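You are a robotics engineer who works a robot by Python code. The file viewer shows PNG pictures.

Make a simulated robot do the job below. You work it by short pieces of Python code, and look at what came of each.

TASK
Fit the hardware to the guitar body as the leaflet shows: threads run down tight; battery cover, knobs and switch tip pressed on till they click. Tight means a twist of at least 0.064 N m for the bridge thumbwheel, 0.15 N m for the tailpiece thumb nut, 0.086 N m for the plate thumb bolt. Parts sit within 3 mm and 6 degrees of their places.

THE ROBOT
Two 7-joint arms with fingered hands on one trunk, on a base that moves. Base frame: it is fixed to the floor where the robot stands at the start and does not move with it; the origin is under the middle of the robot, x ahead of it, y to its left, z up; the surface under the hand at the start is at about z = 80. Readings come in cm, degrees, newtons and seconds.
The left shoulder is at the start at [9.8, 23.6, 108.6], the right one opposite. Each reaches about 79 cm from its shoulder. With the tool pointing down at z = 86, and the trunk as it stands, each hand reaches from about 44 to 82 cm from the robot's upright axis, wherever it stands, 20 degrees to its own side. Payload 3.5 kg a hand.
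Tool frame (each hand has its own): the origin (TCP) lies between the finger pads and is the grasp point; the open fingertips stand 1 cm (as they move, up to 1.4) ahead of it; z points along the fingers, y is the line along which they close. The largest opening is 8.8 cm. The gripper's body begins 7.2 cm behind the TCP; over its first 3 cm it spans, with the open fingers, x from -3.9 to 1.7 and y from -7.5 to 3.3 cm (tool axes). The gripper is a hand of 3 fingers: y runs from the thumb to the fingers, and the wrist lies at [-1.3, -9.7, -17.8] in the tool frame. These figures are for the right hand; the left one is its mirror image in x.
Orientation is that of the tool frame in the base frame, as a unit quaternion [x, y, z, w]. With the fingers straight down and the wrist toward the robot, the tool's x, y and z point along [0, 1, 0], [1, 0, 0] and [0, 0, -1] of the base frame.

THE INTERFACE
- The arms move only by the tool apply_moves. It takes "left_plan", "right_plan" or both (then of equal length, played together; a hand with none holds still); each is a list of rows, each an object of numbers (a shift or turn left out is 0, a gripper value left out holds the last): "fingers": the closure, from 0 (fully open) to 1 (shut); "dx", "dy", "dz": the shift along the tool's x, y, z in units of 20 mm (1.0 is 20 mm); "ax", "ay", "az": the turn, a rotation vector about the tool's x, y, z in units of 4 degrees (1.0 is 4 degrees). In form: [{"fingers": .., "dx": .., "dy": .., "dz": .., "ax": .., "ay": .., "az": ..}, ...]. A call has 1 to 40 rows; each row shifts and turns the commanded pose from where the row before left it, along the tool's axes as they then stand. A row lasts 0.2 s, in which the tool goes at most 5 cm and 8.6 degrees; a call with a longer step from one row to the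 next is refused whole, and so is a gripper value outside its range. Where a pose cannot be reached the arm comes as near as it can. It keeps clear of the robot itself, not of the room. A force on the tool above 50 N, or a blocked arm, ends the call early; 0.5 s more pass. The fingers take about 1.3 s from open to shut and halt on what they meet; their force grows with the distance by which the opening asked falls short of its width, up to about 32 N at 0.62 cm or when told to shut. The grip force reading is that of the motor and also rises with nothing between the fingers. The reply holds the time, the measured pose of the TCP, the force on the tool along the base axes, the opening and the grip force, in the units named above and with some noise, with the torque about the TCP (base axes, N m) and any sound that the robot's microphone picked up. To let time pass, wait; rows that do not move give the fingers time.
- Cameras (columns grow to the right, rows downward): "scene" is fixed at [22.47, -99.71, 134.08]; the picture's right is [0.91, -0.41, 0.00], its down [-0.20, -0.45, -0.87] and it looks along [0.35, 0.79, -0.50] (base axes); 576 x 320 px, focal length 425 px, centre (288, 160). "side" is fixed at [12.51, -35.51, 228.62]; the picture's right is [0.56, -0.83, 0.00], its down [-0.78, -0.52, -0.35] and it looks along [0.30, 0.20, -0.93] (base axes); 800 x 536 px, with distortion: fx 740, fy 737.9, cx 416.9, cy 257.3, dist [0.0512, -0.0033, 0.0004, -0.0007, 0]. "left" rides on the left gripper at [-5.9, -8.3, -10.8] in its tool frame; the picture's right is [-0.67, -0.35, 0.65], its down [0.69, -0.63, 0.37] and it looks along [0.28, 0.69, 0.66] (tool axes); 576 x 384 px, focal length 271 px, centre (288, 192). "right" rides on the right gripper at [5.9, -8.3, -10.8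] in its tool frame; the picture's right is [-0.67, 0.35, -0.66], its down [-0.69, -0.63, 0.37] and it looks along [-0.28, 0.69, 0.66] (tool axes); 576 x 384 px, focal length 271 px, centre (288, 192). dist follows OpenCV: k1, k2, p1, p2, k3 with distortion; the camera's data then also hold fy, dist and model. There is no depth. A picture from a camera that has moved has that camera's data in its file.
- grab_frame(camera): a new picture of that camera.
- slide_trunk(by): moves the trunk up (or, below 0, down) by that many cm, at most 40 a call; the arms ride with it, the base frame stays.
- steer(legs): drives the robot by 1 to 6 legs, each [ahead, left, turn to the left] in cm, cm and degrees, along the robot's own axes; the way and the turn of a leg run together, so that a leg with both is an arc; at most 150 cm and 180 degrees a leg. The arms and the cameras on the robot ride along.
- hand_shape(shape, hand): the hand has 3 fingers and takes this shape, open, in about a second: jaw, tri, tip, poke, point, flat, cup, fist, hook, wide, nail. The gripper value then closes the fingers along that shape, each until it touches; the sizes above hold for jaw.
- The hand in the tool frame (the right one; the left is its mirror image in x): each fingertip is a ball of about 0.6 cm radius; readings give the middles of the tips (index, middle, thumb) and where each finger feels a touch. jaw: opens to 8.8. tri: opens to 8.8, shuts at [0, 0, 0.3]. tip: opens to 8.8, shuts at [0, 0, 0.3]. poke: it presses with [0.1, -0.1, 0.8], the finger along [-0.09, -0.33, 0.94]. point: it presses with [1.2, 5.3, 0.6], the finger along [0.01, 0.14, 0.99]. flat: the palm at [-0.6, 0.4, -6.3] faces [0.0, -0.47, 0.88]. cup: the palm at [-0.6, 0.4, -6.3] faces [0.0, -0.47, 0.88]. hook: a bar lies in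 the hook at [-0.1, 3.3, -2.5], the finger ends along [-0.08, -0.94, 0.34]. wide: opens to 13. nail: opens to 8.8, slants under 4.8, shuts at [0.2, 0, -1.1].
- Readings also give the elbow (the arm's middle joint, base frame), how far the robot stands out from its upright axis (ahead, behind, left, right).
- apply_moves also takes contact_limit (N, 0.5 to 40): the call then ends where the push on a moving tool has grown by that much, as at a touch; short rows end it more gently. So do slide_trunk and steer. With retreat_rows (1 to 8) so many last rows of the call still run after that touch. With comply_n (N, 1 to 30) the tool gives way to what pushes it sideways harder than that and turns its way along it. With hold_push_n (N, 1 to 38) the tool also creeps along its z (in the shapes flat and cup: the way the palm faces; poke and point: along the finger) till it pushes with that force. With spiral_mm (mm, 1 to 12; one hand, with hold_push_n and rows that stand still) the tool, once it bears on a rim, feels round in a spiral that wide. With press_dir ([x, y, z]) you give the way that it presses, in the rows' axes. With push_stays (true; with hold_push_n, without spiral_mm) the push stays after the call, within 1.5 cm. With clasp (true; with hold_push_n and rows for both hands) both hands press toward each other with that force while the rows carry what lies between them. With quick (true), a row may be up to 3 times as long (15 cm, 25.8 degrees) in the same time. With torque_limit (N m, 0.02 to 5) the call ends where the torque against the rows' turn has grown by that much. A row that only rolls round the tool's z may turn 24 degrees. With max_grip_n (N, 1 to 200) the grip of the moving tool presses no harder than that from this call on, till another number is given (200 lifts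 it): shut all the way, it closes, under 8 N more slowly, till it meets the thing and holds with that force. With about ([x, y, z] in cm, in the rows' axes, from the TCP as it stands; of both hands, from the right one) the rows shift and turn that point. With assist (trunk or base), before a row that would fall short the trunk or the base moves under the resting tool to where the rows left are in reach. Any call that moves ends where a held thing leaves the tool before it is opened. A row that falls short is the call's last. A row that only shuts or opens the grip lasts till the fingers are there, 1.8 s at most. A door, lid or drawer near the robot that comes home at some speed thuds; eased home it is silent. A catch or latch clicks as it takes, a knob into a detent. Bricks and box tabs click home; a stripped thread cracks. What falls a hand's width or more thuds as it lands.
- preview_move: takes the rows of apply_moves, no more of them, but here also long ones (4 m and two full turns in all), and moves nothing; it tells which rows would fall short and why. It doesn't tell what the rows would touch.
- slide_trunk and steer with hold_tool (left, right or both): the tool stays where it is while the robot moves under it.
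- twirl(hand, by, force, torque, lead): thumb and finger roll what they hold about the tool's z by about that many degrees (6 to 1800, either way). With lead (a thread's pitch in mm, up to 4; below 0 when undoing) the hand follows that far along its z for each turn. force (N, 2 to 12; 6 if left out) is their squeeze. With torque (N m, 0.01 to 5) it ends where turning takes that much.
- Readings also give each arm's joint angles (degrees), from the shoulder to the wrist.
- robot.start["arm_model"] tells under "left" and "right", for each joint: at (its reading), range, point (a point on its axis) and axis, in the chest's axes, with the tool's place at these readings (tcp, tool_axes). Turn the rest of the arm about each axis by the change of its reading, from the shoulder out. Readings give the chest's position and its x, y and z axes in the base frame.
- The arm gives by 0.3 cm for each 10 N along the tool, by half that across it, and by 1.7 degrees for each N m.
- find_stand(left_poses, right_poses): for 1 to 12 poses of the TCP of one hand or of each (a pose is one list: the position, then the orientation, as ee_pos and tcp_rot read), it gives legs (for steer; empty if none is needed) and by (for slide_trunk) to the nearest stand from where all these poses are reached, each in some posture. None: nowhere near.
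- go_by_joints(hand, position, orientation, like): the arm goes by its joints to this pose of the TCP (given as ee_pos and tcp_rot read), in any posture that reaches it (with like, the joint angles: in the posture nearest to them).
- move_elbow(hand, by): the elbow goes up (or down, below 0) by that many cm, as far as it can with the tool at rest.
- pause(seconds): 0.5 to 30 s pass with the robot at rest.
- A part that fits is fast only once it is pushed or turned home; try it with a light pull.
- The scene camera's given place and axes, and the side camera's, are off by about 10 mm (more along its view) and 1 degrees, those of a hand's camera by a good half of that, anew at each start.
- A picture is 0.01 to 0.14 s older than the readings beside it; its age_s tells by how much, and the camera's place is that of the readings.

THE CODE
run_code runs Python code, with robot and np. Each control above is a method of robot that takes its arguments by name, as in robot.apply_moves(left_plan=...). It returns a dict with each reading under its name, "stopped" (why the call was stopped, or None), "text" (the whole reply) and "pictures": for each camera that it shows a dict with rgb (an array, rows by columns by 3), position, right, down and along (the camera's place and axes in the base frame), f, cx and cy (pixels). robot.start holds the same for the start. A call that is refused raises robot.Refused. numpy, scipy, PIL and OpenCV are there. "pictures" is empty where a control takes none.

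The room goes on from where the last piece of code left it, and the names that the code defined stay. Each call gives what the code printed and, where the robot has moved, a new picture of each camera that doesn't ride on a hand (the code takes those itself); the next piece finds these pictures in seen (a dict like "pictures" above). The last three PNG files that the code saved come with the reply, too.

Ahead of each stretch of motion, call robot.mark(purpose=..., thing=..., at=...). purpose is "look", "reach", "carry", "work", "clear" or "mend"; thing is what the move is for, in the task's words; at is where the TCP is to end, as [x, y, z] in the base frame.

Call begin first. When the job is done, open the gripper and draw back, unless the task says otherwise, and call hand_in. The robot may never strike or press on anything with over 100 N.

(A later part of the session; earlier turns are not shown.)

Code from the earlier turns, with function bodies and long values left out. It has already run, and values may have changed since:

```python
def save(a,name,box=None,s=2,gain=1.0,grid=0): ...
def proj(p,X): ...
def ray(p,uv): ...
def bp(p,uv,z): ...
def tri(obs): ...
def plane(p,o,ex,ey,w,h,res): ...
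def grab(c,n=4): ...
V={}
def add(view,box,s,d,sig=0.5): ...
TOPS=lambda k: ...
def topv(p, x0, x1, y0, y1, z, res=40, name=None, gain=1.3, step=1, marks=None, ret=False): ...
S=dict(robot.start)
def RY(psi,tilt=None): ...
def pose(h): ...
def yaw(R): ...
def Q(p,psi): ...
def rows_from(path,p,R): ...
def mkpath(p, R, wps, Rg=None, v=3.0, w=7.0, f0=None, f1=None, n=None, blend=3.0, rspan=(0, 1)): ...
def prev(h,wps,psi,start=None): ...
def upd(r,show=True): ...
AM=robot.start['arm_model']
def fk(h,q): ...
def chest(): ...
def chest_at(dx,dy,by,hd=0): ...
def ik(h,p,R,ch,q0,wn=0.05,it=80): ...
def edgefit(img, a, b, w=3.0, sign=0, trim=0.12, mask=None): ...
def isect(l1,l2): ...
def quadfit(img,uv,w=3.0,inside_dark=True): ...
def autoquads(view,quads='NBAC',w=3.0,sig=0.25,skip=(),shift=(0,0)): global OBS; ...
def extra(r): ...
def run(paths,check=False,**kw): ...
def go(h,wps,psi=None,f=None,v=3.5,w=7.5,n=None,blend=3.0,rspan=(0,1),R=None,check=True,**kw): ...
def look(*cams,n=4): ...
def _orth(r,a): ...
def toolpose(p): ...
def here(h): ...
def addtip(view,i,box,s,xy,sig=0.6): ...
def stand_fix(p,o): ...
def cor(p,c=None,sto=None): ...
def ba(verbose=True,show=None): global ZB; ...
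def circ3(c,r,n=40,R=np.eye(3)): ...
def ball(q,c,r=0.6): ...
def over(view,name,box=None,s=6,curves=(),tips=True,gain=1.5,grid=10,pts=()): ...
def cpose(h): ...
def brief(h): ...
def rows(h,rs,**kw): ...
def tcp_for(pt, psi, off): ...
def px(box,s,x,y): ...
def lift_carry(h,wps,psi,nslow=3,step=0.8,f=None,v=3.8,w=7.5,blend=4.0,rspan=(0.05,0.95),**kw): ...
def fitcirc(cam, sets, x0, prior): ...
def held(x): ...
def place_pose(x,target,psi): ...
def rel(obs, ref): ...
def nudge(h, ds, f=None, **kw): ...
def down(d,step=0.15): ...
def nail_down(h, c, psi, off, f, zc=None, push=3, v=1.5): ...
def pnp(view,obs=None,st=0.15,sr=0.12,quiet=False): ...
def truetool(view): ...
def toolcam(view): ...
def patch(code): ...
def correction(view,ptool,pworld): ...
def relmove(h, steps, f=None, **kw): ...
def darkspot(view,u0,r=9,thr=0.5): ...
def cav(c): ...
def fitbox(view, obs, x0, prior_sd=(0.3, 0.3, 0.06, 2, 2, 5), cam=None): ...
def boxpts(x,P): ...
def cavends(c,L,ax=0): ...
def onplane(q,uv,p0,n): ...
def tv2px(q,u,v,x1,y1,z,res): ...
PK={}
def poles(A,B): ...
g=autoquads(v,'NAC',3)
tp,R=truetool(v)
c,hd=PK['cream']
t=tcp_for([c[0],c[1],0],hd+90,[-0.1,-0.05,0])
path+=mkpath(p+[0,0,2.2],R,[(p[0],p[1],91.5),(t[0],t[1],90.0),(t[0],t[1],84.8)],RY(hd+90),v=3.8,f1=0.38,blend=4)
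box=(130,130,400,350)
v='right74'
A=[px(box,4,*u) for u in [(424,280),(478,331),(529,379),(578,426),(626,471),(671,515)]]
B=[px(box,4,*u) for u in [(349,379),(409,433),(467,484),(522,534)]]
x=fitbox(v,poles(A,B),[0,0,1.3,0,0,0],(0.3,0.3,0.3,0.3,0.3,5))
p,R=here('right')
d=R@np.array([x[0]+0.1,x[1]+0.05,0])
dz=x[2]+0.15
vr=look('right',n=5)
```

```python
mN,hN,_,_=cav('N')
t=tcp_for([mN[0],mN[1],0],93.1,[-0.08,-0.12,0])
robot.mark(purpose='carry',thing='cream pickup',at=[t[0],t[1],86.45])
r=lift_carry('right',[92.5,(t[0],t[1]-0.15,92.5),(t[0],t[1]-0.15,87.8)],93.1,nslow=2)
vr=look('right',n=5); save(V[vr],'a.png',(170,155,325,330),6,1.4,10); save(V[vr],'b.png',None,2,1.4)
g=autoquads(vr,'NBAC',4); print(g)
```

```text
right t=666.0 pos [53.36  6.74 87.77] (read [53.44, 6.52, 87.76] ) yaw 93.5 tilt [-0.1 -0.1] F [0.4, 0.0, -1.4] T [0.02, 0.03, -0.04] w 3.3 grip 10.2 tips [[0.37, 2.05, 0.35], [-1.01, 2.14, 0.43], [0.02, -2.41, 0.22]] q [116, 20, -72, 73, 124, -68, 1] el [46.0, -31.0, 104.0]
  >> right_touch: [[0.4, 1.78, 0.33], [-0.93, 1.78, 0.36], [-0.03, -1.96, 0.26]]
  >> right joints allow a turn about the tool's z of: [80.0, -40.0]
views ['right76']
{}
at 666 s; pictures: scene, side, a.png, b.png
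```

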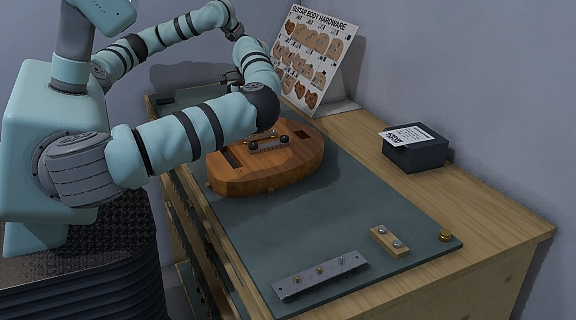

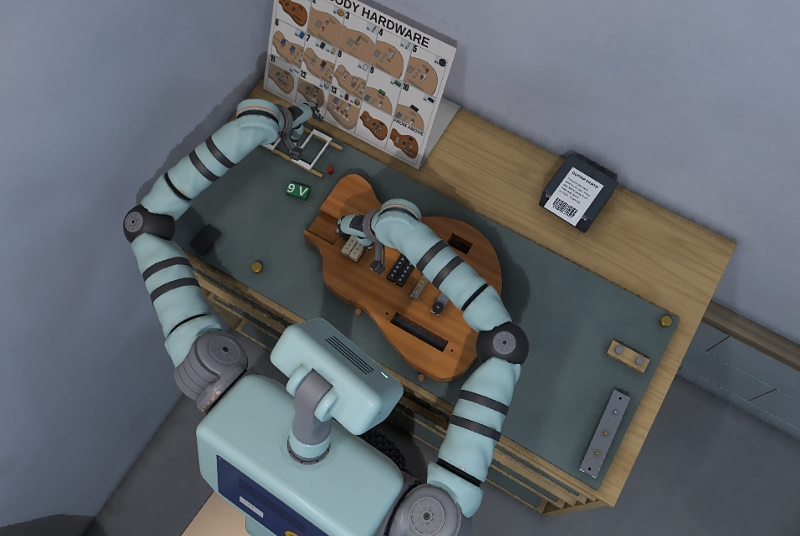

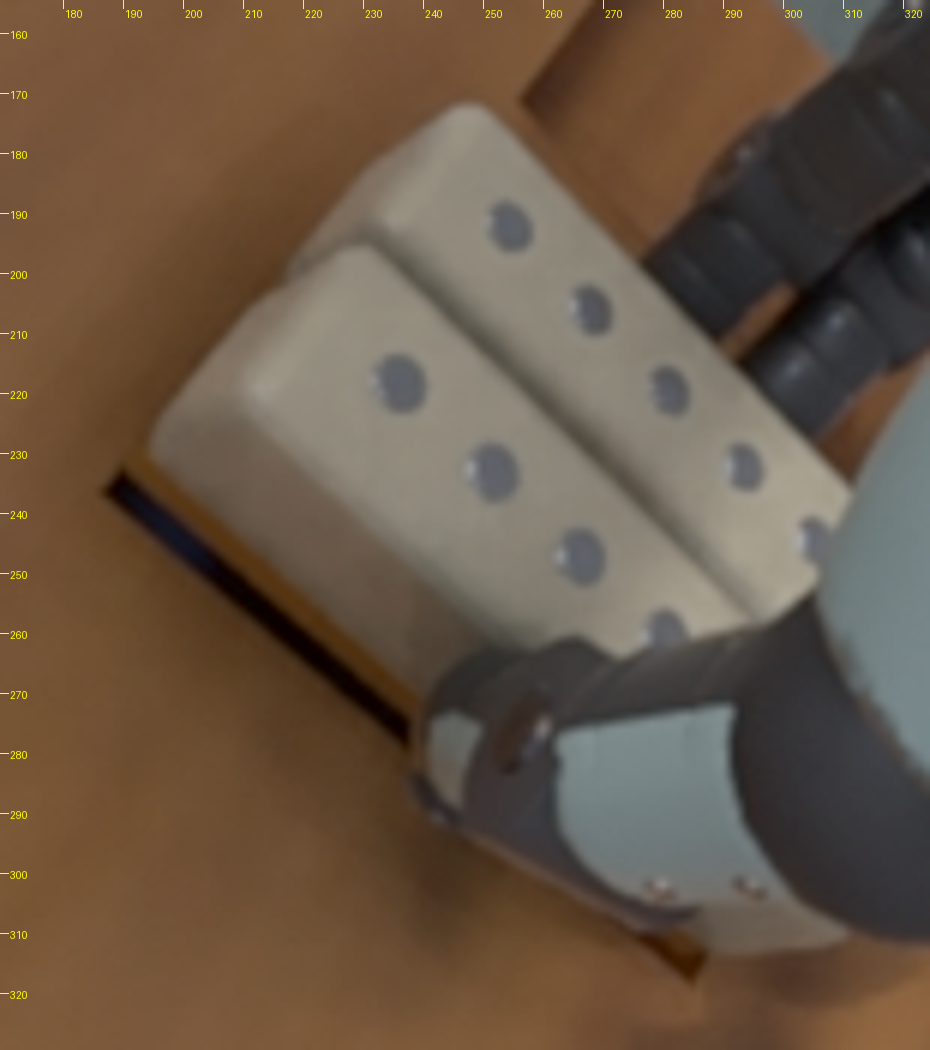

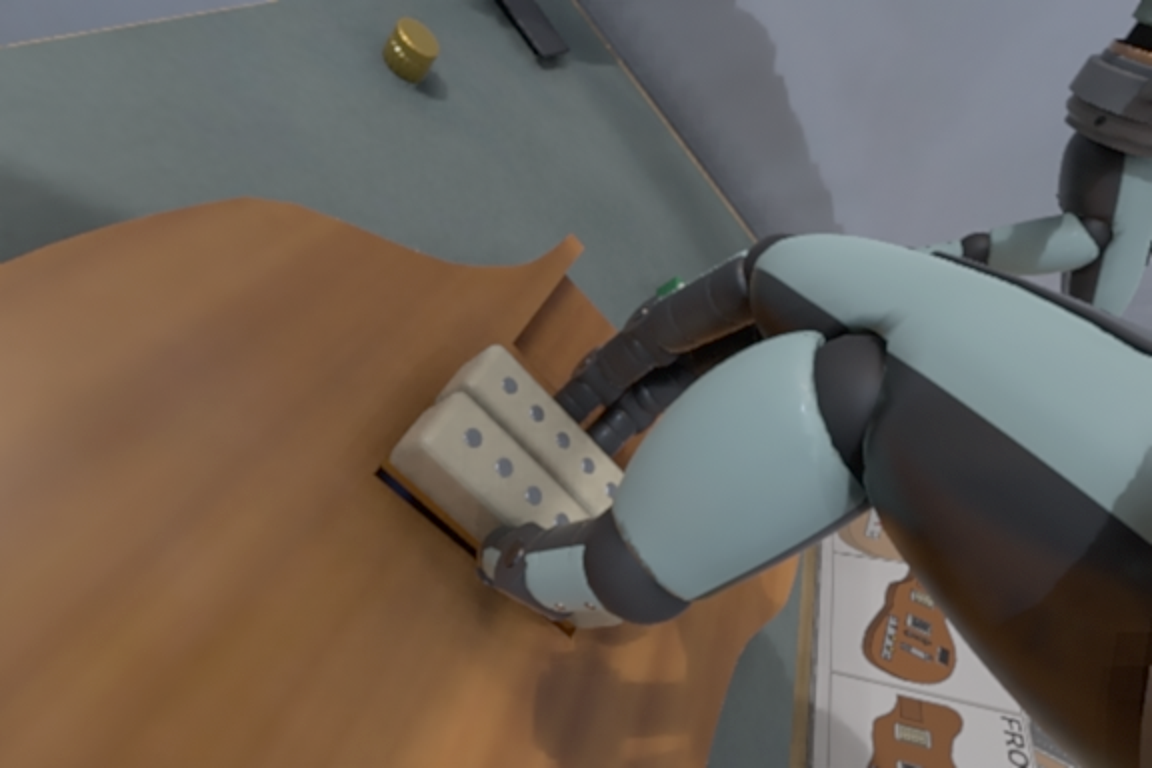

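```python
box=(170,155,325,330); v='right76'
add(v,box,6,{'Nnr':(101,489),'Nfr':(695,986),'Pnr':(520,99)},0.5)
pnp(v)
A=[px(box,6,*u) for u in [(509,227),(590,310),(668,391),(743,467),(815,541)]]; B=[px(box,6,*u) for u in [(399,383),(492,472),(580,557),(663,635)]]
x=fitbox(v,poles(A,B)+[((3.35,-1.8,2.08),px(box,6,121,463))],[-0.1,-0.1,-0.2,0,0,0],(0.3,0.3,0.1,0.7,0.7,5))
w=cavends('N',3.35)
P=boxpts(x,[(3.35,0,2.08),(-3.35,0,2.08)]); d,a=correction(v,P,[w[1],w[0]])
P=boxpts(x,[(3.35,0,0),(-3.35,0,0)]); correction(v,P,[w[1],w[0]])
```

```text
right76 pnp shift [ 0.    0.   -0.04] rot [-0.01 -0.01 -0.01] res {'Nnr': [-0.0, -0.1], 'Nfr': [0.1, -0.0], 'Pnr': [-0.1, 0.2]}
fit [-0.15 -0.15 -0.16  0.46  1.24  0.63] sd [0.02 0.03 0.04 0.49 0.45 0.34] res [-0.2 -0.3 -0.  -0.1  0.1 -0.2  0.1  0.1  0.2  0.1 -0.4 -0.2 -0.4 -0.1 -0.2 -0.1  0.2  0.5  0.8  0.3]
now [[50.13, 6.41, 85.89], [56.82, 6.74, 85.73]] want [[50.34, 6.51, 85.46], [57.03, 6.87, 85.46]] shift [0.21 0.11 0.  ] turn 0.25
now [[50.18, 6.43, 87.97], [56.87, 6.76, 87.81]] want [[50.34, 6.51, 85.46], [57.03, 6.87, 85.46]] shift [0.16 0.09 0.  ] turn 0.25
at 666 s; pictures: none, as the robot has not moved
```

```python
r=relmove('right',[((0.13,0.08,-0.08),0.2)]+[((0,0,-0.12),0)]*4+[((0,0,-0.18),0)]*4,contact_limit=3.0)
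vr=look('right',n=4); save(V[vr],'a.png',(170,155,325,330),5,1.4,10)
```

```text
right t=668.1 pos [53.54  6.66 87.12] (read [53.62, 6.68, 86.99] ) yaw 93.3 tilt [-0.2  0. ] F [3.0, 0.2, 0.0] T [0.02, 0.02, -0.04] w 3.04 grip 10.2 tips [[0.56, 2.02, 0.38], [-0.89, 2.22, 0.25], [-0.1, -2.48, 0.25]] q [116, 19, -74, 72, 125, -66, 0] el [46.0, -30.0, 104.0]
  >> right_touch: [[0.54, 1.72, 0.4], [-0.92, 1.79, 0.31], [-0.15, -1.91, 0.32]]
  >> right joints allow a turn about the tool's z of: [70.0, -40.0]
  >> stopped in row 8 (right hand): the force on the tool changed by as much as was asked; the commanded pose now lies on the row's line, as far along as the tool got
views ['right77']
at 668 s; pictures: scene, side, a.png
```

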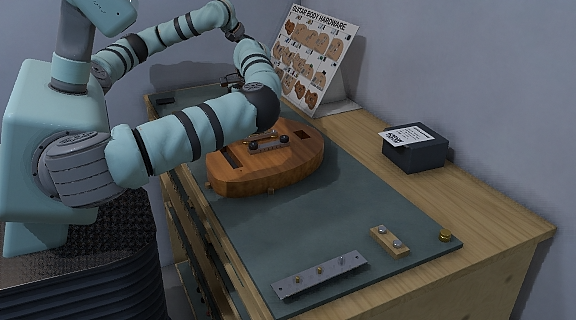

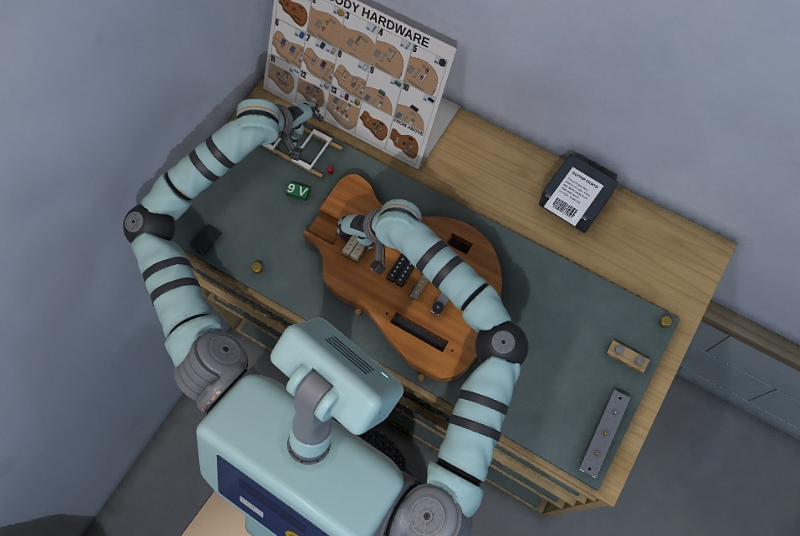

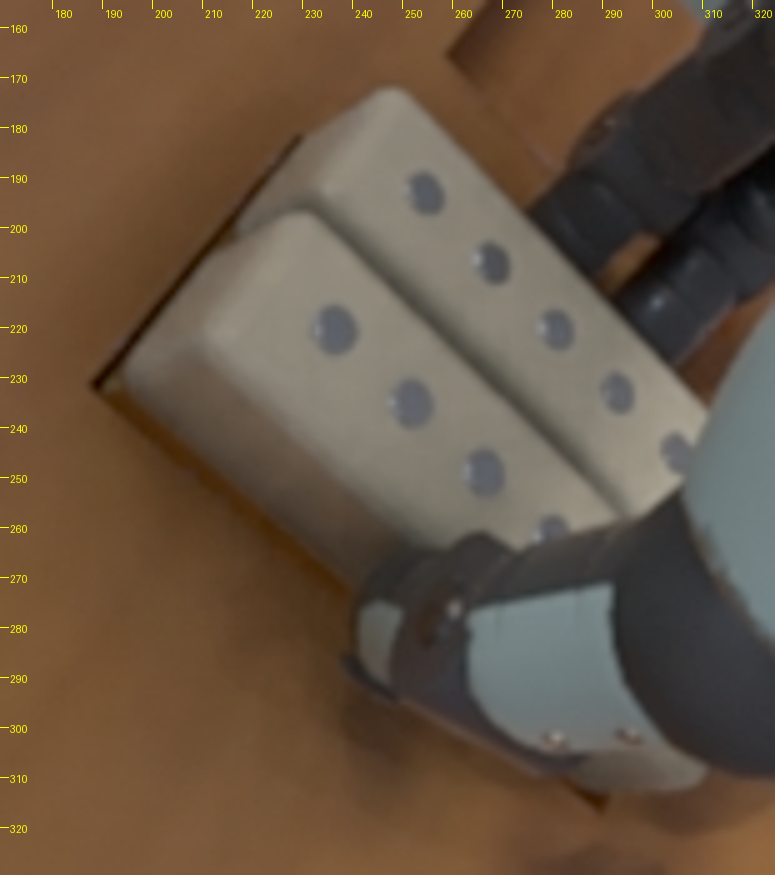

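```python
r=relmove('right',[((0.06,0.03,0.0),0),((0,0,-0.1),0)]+[((0,0,-0.155),0)]*3,contact_limit=3.5)
vr=look('right',n=4); save(V[vr],'a.png',(170,155,325,330),5,1.4,10)
```

```text
right t=669.3 pos [53.58  6.75 86.76] (read [53.66, 6.67, 86.47] ) yaw 93.4 tilt [-0.2 -0.1] F [-0.6, -0.1, -1.4] T [-0.03, 0.0, -0.01] w 3.1 grip 10.4 tips [[0.56, 2.02, 0.38], [-0.89, 2.22, 0.25], [0.13, -2.42, 0.3]] q [116, 19, -74, 72, 124, -66, -1] el [46.0, -30.0, 104.0]
  >> right_touch: [[0.66, 1.78, 0.42], [-0.97, 1.78, 0.3], [0.14, -1.98, 0.24]]
  >> right joints allow a turn about the tool's z of: [70.0, -40.0]
views ['right78']
at 669 s; pictures: scene, side, a.png
```

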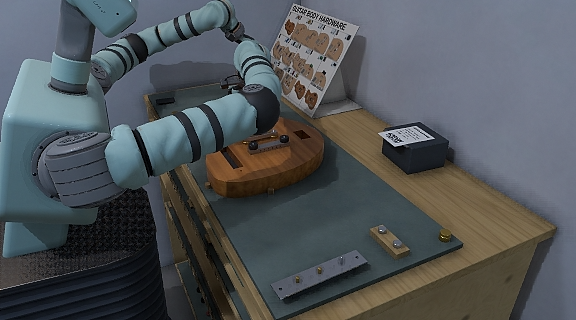

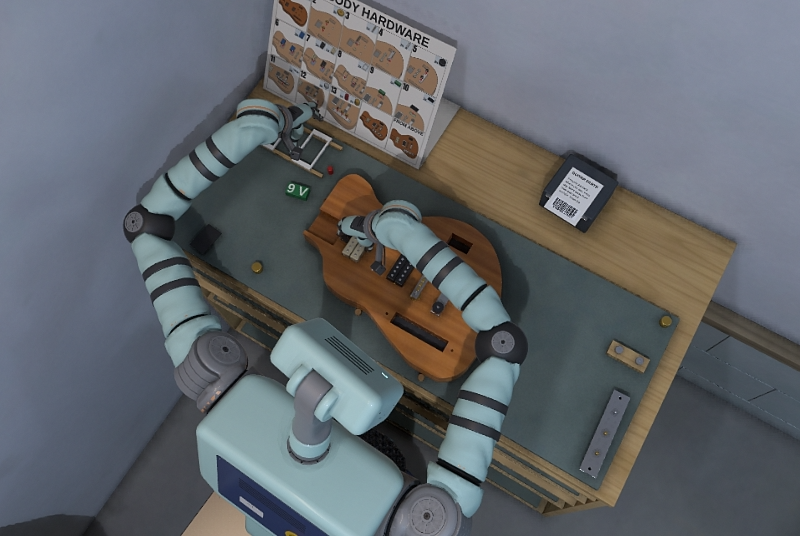

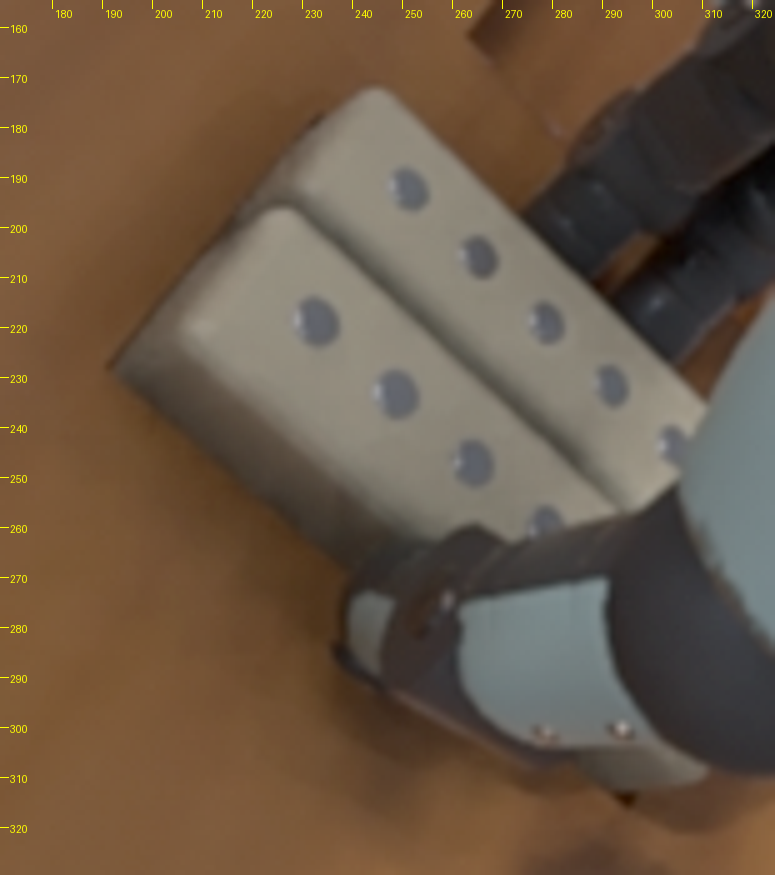

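```python
r=relmove('right',[((0,0,-0.08),0)]*2,contact_limit=2.5)
r=rows('right',[dict(fingers=0.44),{},{}])
vr=look('right',n=4); save(V[vr],'a.png',(170,155,325,330),5,1.4,10)
```

```text
right t=669.9 pos [53.48  6.61 86.51] (read [53.72, 6.63, 86.42] ) yaw 93.4 tilt [-0.3 -0. ] F [0.1, -0.4, -1.0] T [-0.01, 0.01, 0.05] w 3.1 grip 9.9 tips [[0.56, 2.02, 0.38], [-0.89, 2.22, 0.25], [0.13, -2.42, 0.3]] q [116, 19, -74, 72, 124, -66, -1] el [46.0, -30.0, 104.0]
  >> right_touch: [[0.59, 1.89, 0.43], [-0.9, 1.79, 0.33], [0.23, -2.0, 0.31]]
  >> right joints allow a turn about the tool's z of: [70.0, -40.0]
right t=671.5 pos [53.46  6.66 86.46] (read [53.58, 6.8, 86.37] ) yaw 93.4 tilt [-0.3  0. ] F [0.0, 0.3, 1.3] T [0.01, -0.02, -0.01] w 4.98 grip 0.0 tips [[0.55, 3.05, 0.31], [-1.05, 3.16, 0.33], [0.0, -3.18, 0.19]] q [116, 19, -74, 72, 124, -66, -1] el [46.0, -30.0, 103.0]
  >> left_mean force: [-0.14, -0.06, 0.17]
  >> right_mean force: [-0.14, -0.13, 0.58]
  >> right_touch: [-, [-0.69, 3.14, 0.97], -]
  >> right joints allow a turn about the tool's z of: [70.0, -40.0]
views ['right79']
at 672 s; pictures: scene, side, a.png
```

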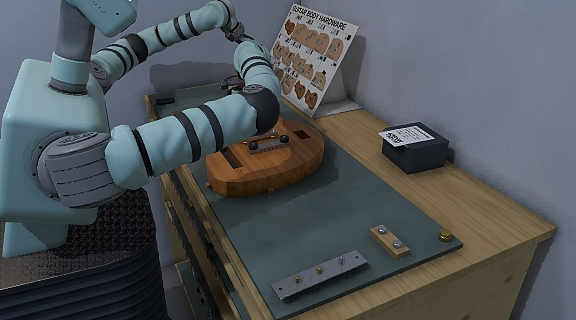

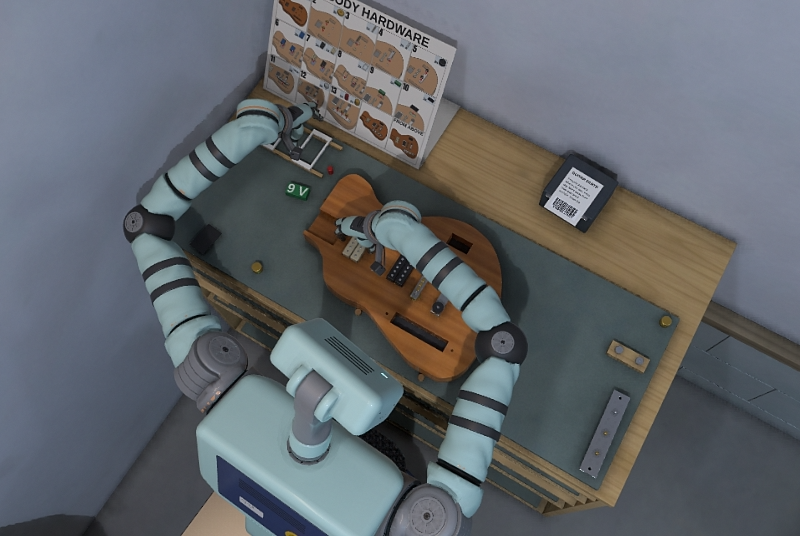

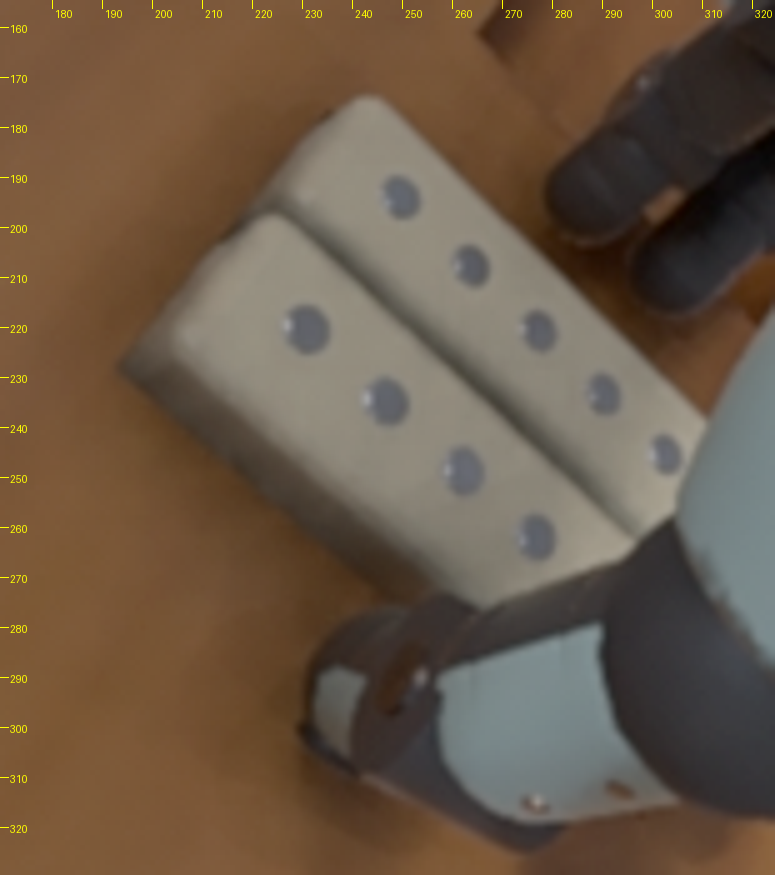

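```python
v='right79'
add(v,box,5,{'Nnr':(115,367),'Pnr':(477,33)},0.5); pnp(v)
A=[px(box,5,*u) for u in [(401,197),(471,266),(538,331),(603,395),(665,454)]]; B=[px(box,5,*u) for u in [(306,329),(386,402),(463,471),(536,537)]]
x=fitbox(v,poles(A,B),[0,-0.08,0,0,0,0],(0.3,0.3,0.3,2,2,5))
tp,R=truetool(v); print([(tp+R@p).round(2) for p in boxpts(x,[(3.4,1.8,0),(3.4,-1.8,0),(-3.4,1.8,0),(-3.4,-1.8,0)])])
vs,vc=look('side','scene',n=8)
topv(V[vs],38,60,-60,-49,83.3,res=50,name='a.png',gain=1.6)
save(V[vc],'b.png',(262,240,378,312),9,1.8,10)
save(V['right74'],'c.png',None,2,1.4)
```

```text
right79 pnp shift [ 0.1   0.24 -0.05] rot [-0.01  0.01  0.  ] res {'Nnr': [0.2, -0.2], 'Pnr': [-0.1, 0.2]}
fit [-0.09 -0.22  0.02  0.19 -0.18  0.22] sd [0.03 0.05 0.07 0.79 0.7  0.41] res [-0.1  0.1 -0.  -0.1  0.   0.  -0.  -0.2  0.1  0.1  0.1  0.   0.1 -0.1 -0.1  0.  -0.1  0.1]
[array([50.17,  8.29, 86.39]), array([50.37,  4.7 , 86.4 ]), array([56.96,  8.67, 86.38]), array([57.16,  5.07, 86.39])]
views ['side80', 'scene80']
at 672 s; pictures: a.png, b.png, c.png
```

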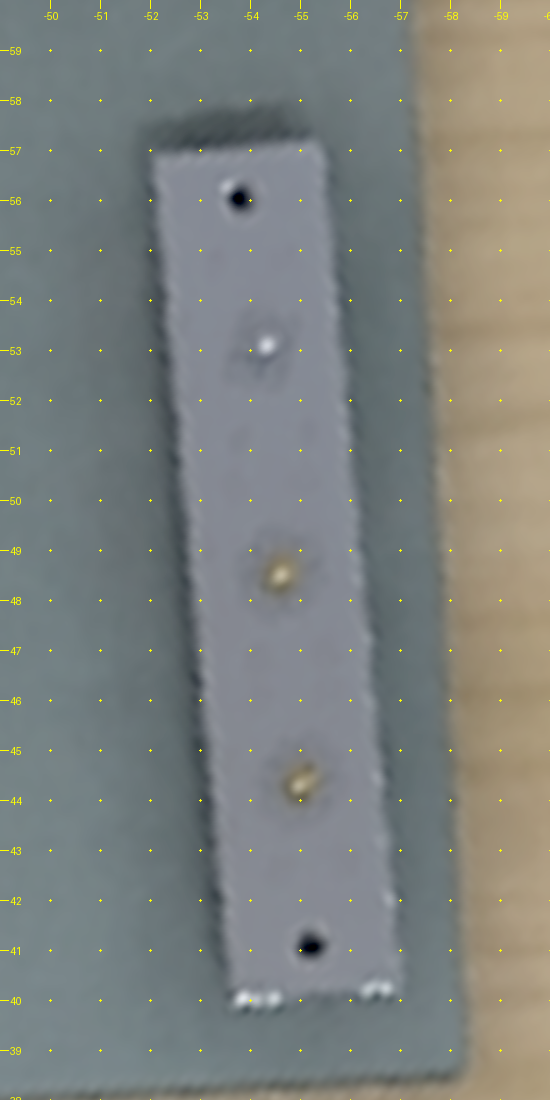

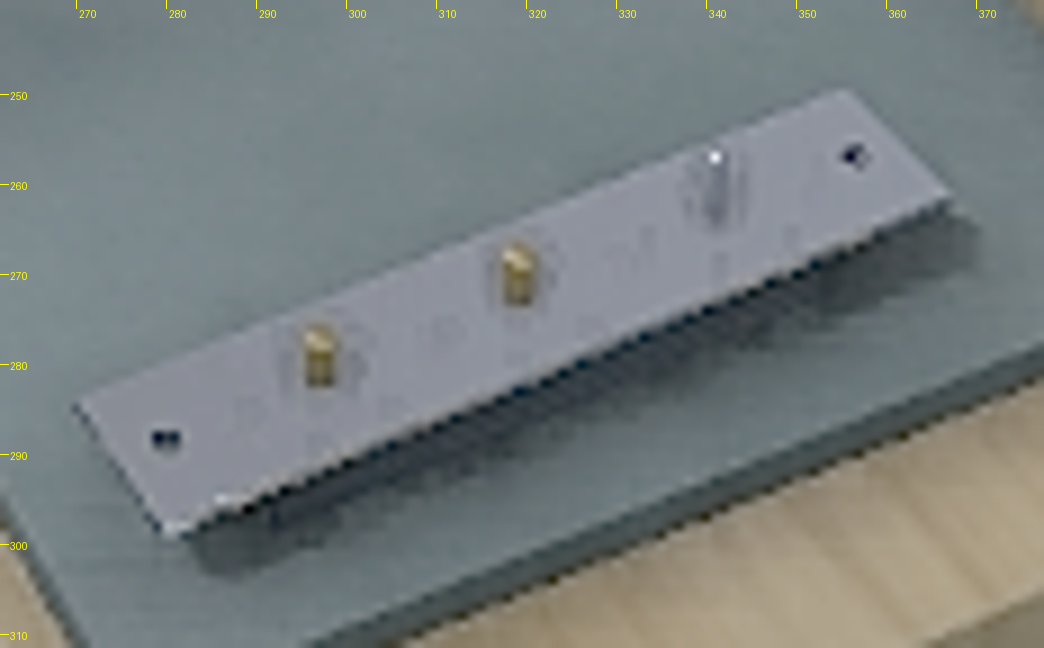

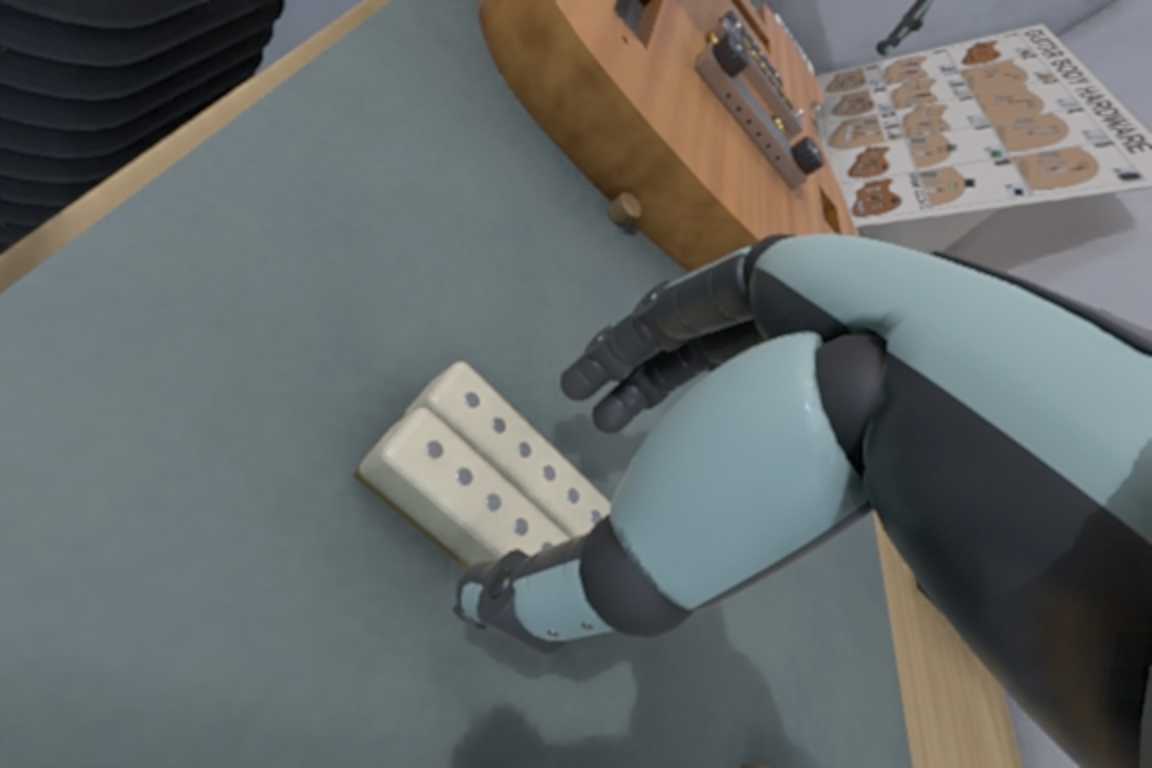

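```python
print('ranges',AM['right']['range'],AM['left']['range'])
qR=np.array(S['right_joint angles']); qL=np.array(S['left_joint angles'])
def track(h,q0,poses,ch,n=8):
    out=[]; q=np.array(q0,float)
    cp,cR=ch; pp,RR,_,_=fk(h,q); p0=cp+cR@pp; psi0=yaw(cR@RR)
    for p,psi in poses:
        worst=0
        for u in np.linspace(0,1,n+1)[1:]:
            q,err,el,mg=ik(h,p0+(np.array(p)-p0)*u,RY(psi0+(psi-psi0)*u),ch,q,it=25); worst=max(worst,err)
        out.append((q.round().astype(int).tolist(),round(err,2),round(worst,2),el.round().tolist(),round(mg))); p0=np.array(p,float); psi0=psi
    return out
for dx,dy,by in [(0,0,0),(-6,0,0),(0,0,6),(-6,0,-6),(0,0,-8),(-6,8,0),(-6,-8,0)]:
    ch=chest_at(dx,dy,by); print((dx,dy,by))
    for o in track('right',qR,[((54,-20,93),30),((48.55,-54.5,90),-84.5),((48.55,-54.5,83.5),-84.5),((45,-14.1,92),3.1),((45,-14.1,86.4),3.1)],ch): print('   ',o)
```

```text
ranges [[-66.0, 170.0], [-23.0, 147.0], [-147.0, 147.0], [2.0, 144.0], [-164.0, 164.0], [-164.0, 164.0], [-172.0, 172.0]] [[-66.0, 170.0], [-23.0, 147.0], [-147.0, 147.0], [2.0, 144.0], [-164.0, 164.0], [-164.0, 164.0], [-172.0, 172.0]]
(0, 0, 0)
    ([91, 80, -74, 115, 94, -59, 49], np.float64(0.0), np.float64(0.0), [28.0, -48.0, 114.0], 29)
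    ([82, 97, -80, 99, 98, -104, 143], np.float64(0.0), np.float64(0.0), [19.0, -52.0, 115.0], 29)
    ([73, 93, -79, 98, 90, -96, 145], np.float64(0.0), np.float64(0.0), [21.0, -52.0, 112.0], 27)
    ([89, 69, -69, 138, 88, -102, 120], np.float64(0.0), np.float64(0.0), [32.0, -44.0, 111.0], 6)
    ([81, 66, -72, 137, 75, -99, 120], np.float64(0.0), np.float64(0.0), [32.0, -44.0, 108.0], 7)
(-6, 0, 0)
    ([90, 72, -71, 99, 99, -61, 39], np.float64(0.0), np.float64(0.0), [25.0, -45.0, 112.0], 45)
    ([86, 86, -81, 84, 98, -104, 138], np.float64(0.0), np.float64(0.0), [19.0, -50.0, 113.0], 34)
    ([77, 83, -79, 82, 91, -97, 139], np.float64(0.0), np.float64(0.0), [19.0, -49.0, 110.0], 33)
    ([90, 66, -69, 125, 85, -94, 108], np.float64(0.0), np.float64(0.0), [27.0, -43.0, 111.0], 19)
    ([82, 63, -71, 124, 74, -91, 109], np.float64(0.0), np.float64(0.0), [27.0, -43.0, 107.0], 20)
(0, 0, 6)
    ([79, 72, -75, 107, 86, -53, 45], np.float64(0.0), np.float64(0.0), [27.0, -46.0, 116.0], 37)
    ([69, 87, -76, 90, 90, -99, 142], np.float64(0.0), np.float64(0.0), [20.0, -51.0, 117.0], 30)
    ([59, 81, -73, 86, 83, -93, 143], np.float64(0.0), np.float64(0.0), [21.0, -50.0, 113.0], 29)
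    ([71, 61, -66, 130, 74, -99, 113], np.float64(0.0), np.float64(0.0), [29.0, -44.0, 111.0], 14)
    ([61, 57, -67, 127, 63, -96, 111], np.float64(0.0), np.float64(0.0), [28.0, -44.0, 106.0], 17)
(-6, 0, -6)
    ([101, 78, -70, 105, 107, -69, 43], np.float64(0.0), np.float64(0.0), [26.0, -46.0, 109.0], 39)
    ([99, 95, -82, 91, 105, -113, 139], np.float64(0.0), np.float64(0.0), [18.0, -50.0, 110.0], 33)
    ([91, 93, -83, 91, 98, -103, 140], np.float64(0.0), np.float64(0.0), [19.0, -51.0, 108.0], 32)
    ([106, 73, -70, 129, 98, -98, 111], np.float64(0.0), np.float64(0.0), [28.0, -44.0, 110.0], 15)
    ([100, 71, -74, 131, 87, -94, 113], np.float64(0.0), np.float64(0.0), [29.0, -44.0, 107.0], 13)
(0, 0, -8)
    ([107, 89, -70, 121, 109, -70, 51], np.float64(0.0), np.float64(0.0), [28.0, -48.0, 109.0], 23)
    ([96, 109, -76, 106, 109, -117, 143], np.float64(0.0), np.float64(0.0), [19.0, -52.0, 109.0], 29)
    ([86, 107, -76, 108, 100, -105, 144], np.float64(0.0), np.float64(0.0), [19.0, -52.0, 108.0], 28)
    ([110, 76, -64, 142, 110, -108, 124], np.float64(0.0), np.float64(0.77), [34.0, -45.0, 109.0], 2)
    ([107, 75, -74, 143, 95, -102, 126], np.float64(1.95), np.float64(1.95), [34.0, -44.0, 107.0], 1)
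(-6, 8, 0)
    ([83, 80, -67, 96, 108, -59, 23], np.float64(0.0), np.float64(0.0), [21.0, -40.0, 112.0], 48)
    ([79, 86, -75, 69, 93, -95, 120], np.float64(0.0), np.float64(0.0), [18.0, -42.0, 112.0], 52)
    ([70, 82, -71, 66, 87, -88, 121], np.float64(0.0), np.float64(0.0), [19.0, -42.0, 109.0], 51)
    ([79, 80, -61, 126, 84, -85, 93], np.float64(0.0), np.float64(0.0), [21.0, -41.0, 111.0], 18)
    ([71, 77, -63, 126, 73, -81, 94], np.float64(0.0), np.float64(0.0), [21.0, -40.0, 108.0], 18)
(-6, -8, 0)
    ([95, 61, -75, 98, 93, -64, 52], np.float64(0.0), np.float64(0.0), [29.0, -49.0, 112.0], 46)
    ([95, 83, -90, 93, 104, -112, 154], np.float64(0.0), np.float64(0.0), [21.0, -56.0, 115.0], 18)
    ([88, 79, -91, 91, 97, -103, 154], np.float64(0.0), np.float64(0.0), [22.0, -56.0, 112.0], 18)
    ([100, 52, -78, 118, 87, -97, 119], np.float64(0.0), np.float64(0.0), [31.0, -44.0, 113.0], 26)
    ([92, 49, -79, 117, 77, -96, 120], np.float64(0.0), np.float64(0.0), [31.0, -44.0, 108.0], 27)
at 672 s; pictures: none, as the robot has not moved
```

```python
print(chest()[0],chest_at(2.83,-13.16,-7)[0])
def show(o): print('   ',o[0],float(o[1]),float(o[2]),o[3],o[4])
for dx,dy,by in [(2.83,-13.16,-7),(2.83,-13.16,0),(-3,-13.16,-7),(-3,-13.16,-2),(-3,-7,-4),(-4,-3,-2)]:
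    ch=chest_at(dx,dy,by); print((dx,dy,by))
    for o in track('right',qR,[((54,-20,93),30),((48.55,-54.5,83.5),-84.5),((45,-14.1,86.4),3.1)],ch): show(o)
    print('  L')
    for o in track('left',qL,[((67.2,39.2,83),3),((54.26,-4,86.4),3),((57.6,25.8,83),16),((65.45,-10.7,86.4),3),((38,35.8,83),-2),((65.45,-10.7,86.4),-87),((38,35.8,83),-92),((38.7,22.5,83),-45)],ch): show(o)
```

```text
[ 10.83 -12.91  99.78] [ 10.09 -13.16 101.2 ]
(2.83, -13.16, -7)
    [117, 68, -77, 123, 99, -77, 80] 0.0 0.0 [39.0, -54.0, 111.0] 21
    [120, 98, -111, 127, 111, -119, 171] 2.31 2.31 [26.0, -63.0, 111.0] 1
    [131, 44, -94, 134, 98, -97, 149] 0.0 2.1 [43.0, -41.0, 116.0] 10
  L
    [54, 77, -19, 70, 95, -75, 24] 0.0 0.0 [29.0, 37.0, 96.0] 68
    [95, 56, -63, 126, 96, -119, 131] 0.0 0.0 [42.0, 25.0, 101.0] 18
    [68, 101, -55, 118, 82, -69, 85] 0.0 0.0 [24.0, 39.0, 106.0] 26
    [103, 40, -68, 93, 87, -104, 111] 0.0 0.0 [46.0, 17.0, 102.0] 51
    [77, 145, -93, 131, 118, -22, -4] 0.0 0.0 [4.0, 34.0, 116.0] 2
    [96, 40, -55, 70, 128, -86, -15] 0.0 0.0 [45.0, 18.0, 99.0] 36
    [102, 123, -105, 99, 163, -96, -81] 6.06 6.89 [13.0, 39.0, 110.0] 1
    [101, 136, -101, 139, 129, -43, -27] 0.0 1.83 [7.0, 38.0, 111.0] 5
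(2.83, -13.16, 0)
    [102, 61, -81, 118, 85, -69, 78] 0.0 0.0 [38.0, -53.0, 115.0] 26
    [95, 86, -101, 117, 100, -109, 171] 1.78 1.78 [28.0, -62.0, 115.0] 1
    [106, 39, -91, 128, 84, -104, 147] 0.0 2.01 [42.0, -42.0, 113.0] 16
  L
    [53, 65, -24, 56, 88, -66, 14] 0.0 0.0 [29.0, 34.0, 100.0] 54
    [72, 46, -55, 118, 79, -118, 119] 0.0 0.0 [38.0, 24.0, 99.0] 26
    [48, 83, -43, 108, 70, -71, 83] 0.0 0.0 [23.0, 39.0, 106.0] 36
    [84, 30, -60, 83, 71, -100, 100] 0.0 0.0 [42.0, 15.0, 102.0] 53
    [41, 128, -77, 125, 23, -3, 86] 0.0 0.0 [10.0, 37.0, 123.0] 19
    [-65, 146, 70, 67, -38, 52, 98] 37.32 37.32 [31.0, 29.0, 118.0] 1
    [-41, 118, 12, 86, -39, 79, 32] 0.0 27.5 [18.0, 38.0, 118.0] 25
    [-32, 89, 26, 127, -94, 45, 143] 0.0 0.0 [7.0, 41.0, 109.0] 17
(-3, -13.16, -7)
    [114, 63, -76, 110, 100, -75, 69] 0.0 0.0 [35.0, -52.0, 110.0] 34
    [114, 89, -103, 113, 111, -117, 171] 0.0 0.0 [25.0, -62.0, 110.0] 1
    [121, 46, -87, 124, 95, -100, 136] 0.0 0.0 [38.0, -44.0, 111.0] 20
  L
    [71, 65, -23, 48, 89, -77, 14] 0.0 0.0 [30.0, 33.0, 96.0] 46
    [92, 52, -58, 113, 91, -115, 117] 0.0 0.0 [37.0, 24.0, 99.0] 31
    [69, 89, -50, 104, 83, -75, 79] 0.0 0.0 [23.0, 38.0, 103.0] 40
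    [102, 34, -64, 76, 82, -98, 96] 0.0 0.0 [40.0, 14.0, 101.0] 57
    [67, 135, -80, 124, 114, -21, 7] 0.0 0.0 [4.0, 36.0, 116.0] 12
    [101, 27, -48, 40, 127, -96, -27] 0.0 0.0 [40.0, 11.0, 100.0] 37
    [5, 88, 17, 86, 163, -118, -52] 1.14 1.14 [11.0, 41.0, 99.0] 1
    [-8, 78, 33, 126, 119, -78, 3] 0.0 0.0 [7.0, 41.0, 96.0] 18
(-3, -13.16, -2)
    [103, 59, -78, 106, 92, -69, 67] 0.0 0.0 [34.0, -52.0, 112.0] 38
    [99, 82, -98, 106, 104, -111, 169] 0.0 0.0 [25.0, -61.0, 112.0] 3
    [105, 42, -86, 120, 85, -101, 134] 0.0 0.0 [37.0, -44.0, 110.0] 24
  L
    [72, 56, -25, 30, 85, -68, 1] 0.0 0.0 [31.0, 29.0, 101.0] 28
    [77, 44, -53, 108, 78, -113, 109] 0.0 0.0 [34.0, 23.0, 98.0] 36
    [57, 77, -43, 97, 75, -75, 76] 0.0 0.0 [22.0, 37.0, 102.0] 47
    [90, 27, -58, 67, 71, -93, 88] 0.0 0.0 [38.0, 12.0, 101.0] 50
    [8, 132, -42, 118, 81, 4, 37] 0.0 0.0 [11.0, 34.0, 124.0] 15
    [-65, 146, 73, 56, -41, 61, 94] 43.19 43.19 [26.0, 29.0, 116.0] 1
    [-52, 127, 21, 75, -33, 85, 28] 0.0 33.56 [17.0, 36.0, 116.0] 14
    [-4, 125, -15, 121, -25, 18, 107] 0.0 0.0 [13.0, 36.0, 120.0] 22
(-3, -7, -4)
    [103, 71, -75, 111, 97, -69, 59] 0.0 0.0 [31.0, -50.0, 111.0] 33
    [94, 91, -90, 105, 101, -109, 158] 0.0 0.0 [22.0, -57.0, 110.0] 14
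    [103, 56, -80, 130, 87, -102, 129] 0.0 0.0 [35.0, -44.0, 109.0] 14
  L
    [66, 62, -28, 57, 84, -73, 25] 0.0 0.0 [29.0, 38.0, 98.0] 55
    [89, 38, -60, 104, 84, -116, 119] 0.0 0.0 [38.0, 24.0, 100.0] 40
    [70, 78, -54, 105, 77, -82, 90] 0.0 0.0 [25.0, 42.0, 103.0] 39
    [100, 20, -64, 60, 75, -93, 93] 0.0 0.0 [39.0, 13.0, 102.0] 43
    [48, 128, -64, 132, 66, -20, 60] 0.0 0.0 [7.0, 43.0, 119.0] 12
    [103, 11, -40, 18, 116, -92, -38] 1.17 1.17 [38.0, 9.0, 103.0] 16
    [11, 85, 7, 96, 155, -106, -50] 0.0 0.0 [11.0, 47.0, 100.0] 9
    [5, 84, 10, 131, 104, -66, 13] 0.0 0.0 [9.0, 47.0, 100.0] 13
(-4, -3, -2)
    [96, 73, -73, 107, 98, -64, 49] 0.0 0.0 [28.0, -48.0, 112.0] 37
    [84, 89, -84, 95, 95, -102, 148] 0.0 0.0 [20.0, -53.0, 110.0] 24
    [91, 61, -74, 129, 80, -99, 119] 0.0 0.0 [31.0, -44.0, 107.0] 15
  L
    [68, 56, -32, 55, 79, -70, 29] 0.0 0.0 [29.0, 40.0, 99.0] 53
    [86, 28, -59, 93, 77, -115, 114] 0.0 0.0 [36.0, 24.0, 99.0] 49
    [69, 68, -54, 101, 73, -87, 93] 0.0 0.0 [26.0, 43.0, 102.0] 43
    [101, 6, -62, 37, 69, -83, 82] 0.0 0.0 [35.0, 10.0, 104.0] 29
    [40, 118, -53, 134, 57, -33, 77] 0.0 0.0 [8.0, 48.0, 118.0] 10
    [105, 2, -41, 3, 115, -86, -47] 4.83 4.83 [35.0, 8.0, 106.0] 1
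    [71, 92, -61, 120, -102, 77, -171] 39.14 159.87 [18.0, 48.0, 110.0] 1
    [62, 100, -63, 134, -111, 38, -171] 2.58 47.47 [14.0, 50.0, 111.0] 1
at 672 s; pictures: none, as the robot has not moved
```

```python
vl=look('left',n=6); print(vl)
save(V[vl],'a.png',(270,180,470,384),5,1.3,10)
topv(V['side80'],58,76,20,46,82.5,res=40,name='b.png',gain=1.3)
print([k for k in V if k.startswith('left')])
```

```text
views ['left81']
left81
['left0', 'left1', 'left2', 'left3', 'left4', 'left5', 'left6', 'left7', 'left8', 'left9', 'left10', 'left11', 'left12', 'left13', 'left14', 'left15', 'left16', 'left17', 'left18', 'left19', 'left20', 'left21', 'left22', 'left23', 'left24', 'left25', 'left26', 'left27', 'left28', 'left29', 'left30', 'left31', 'left54', 'left55', 'left56', 'left57', 'left58', 'left59', 'left60', 'left61', 'left71', 'left81']
at 672 s; pictures: a.png, b.png
```

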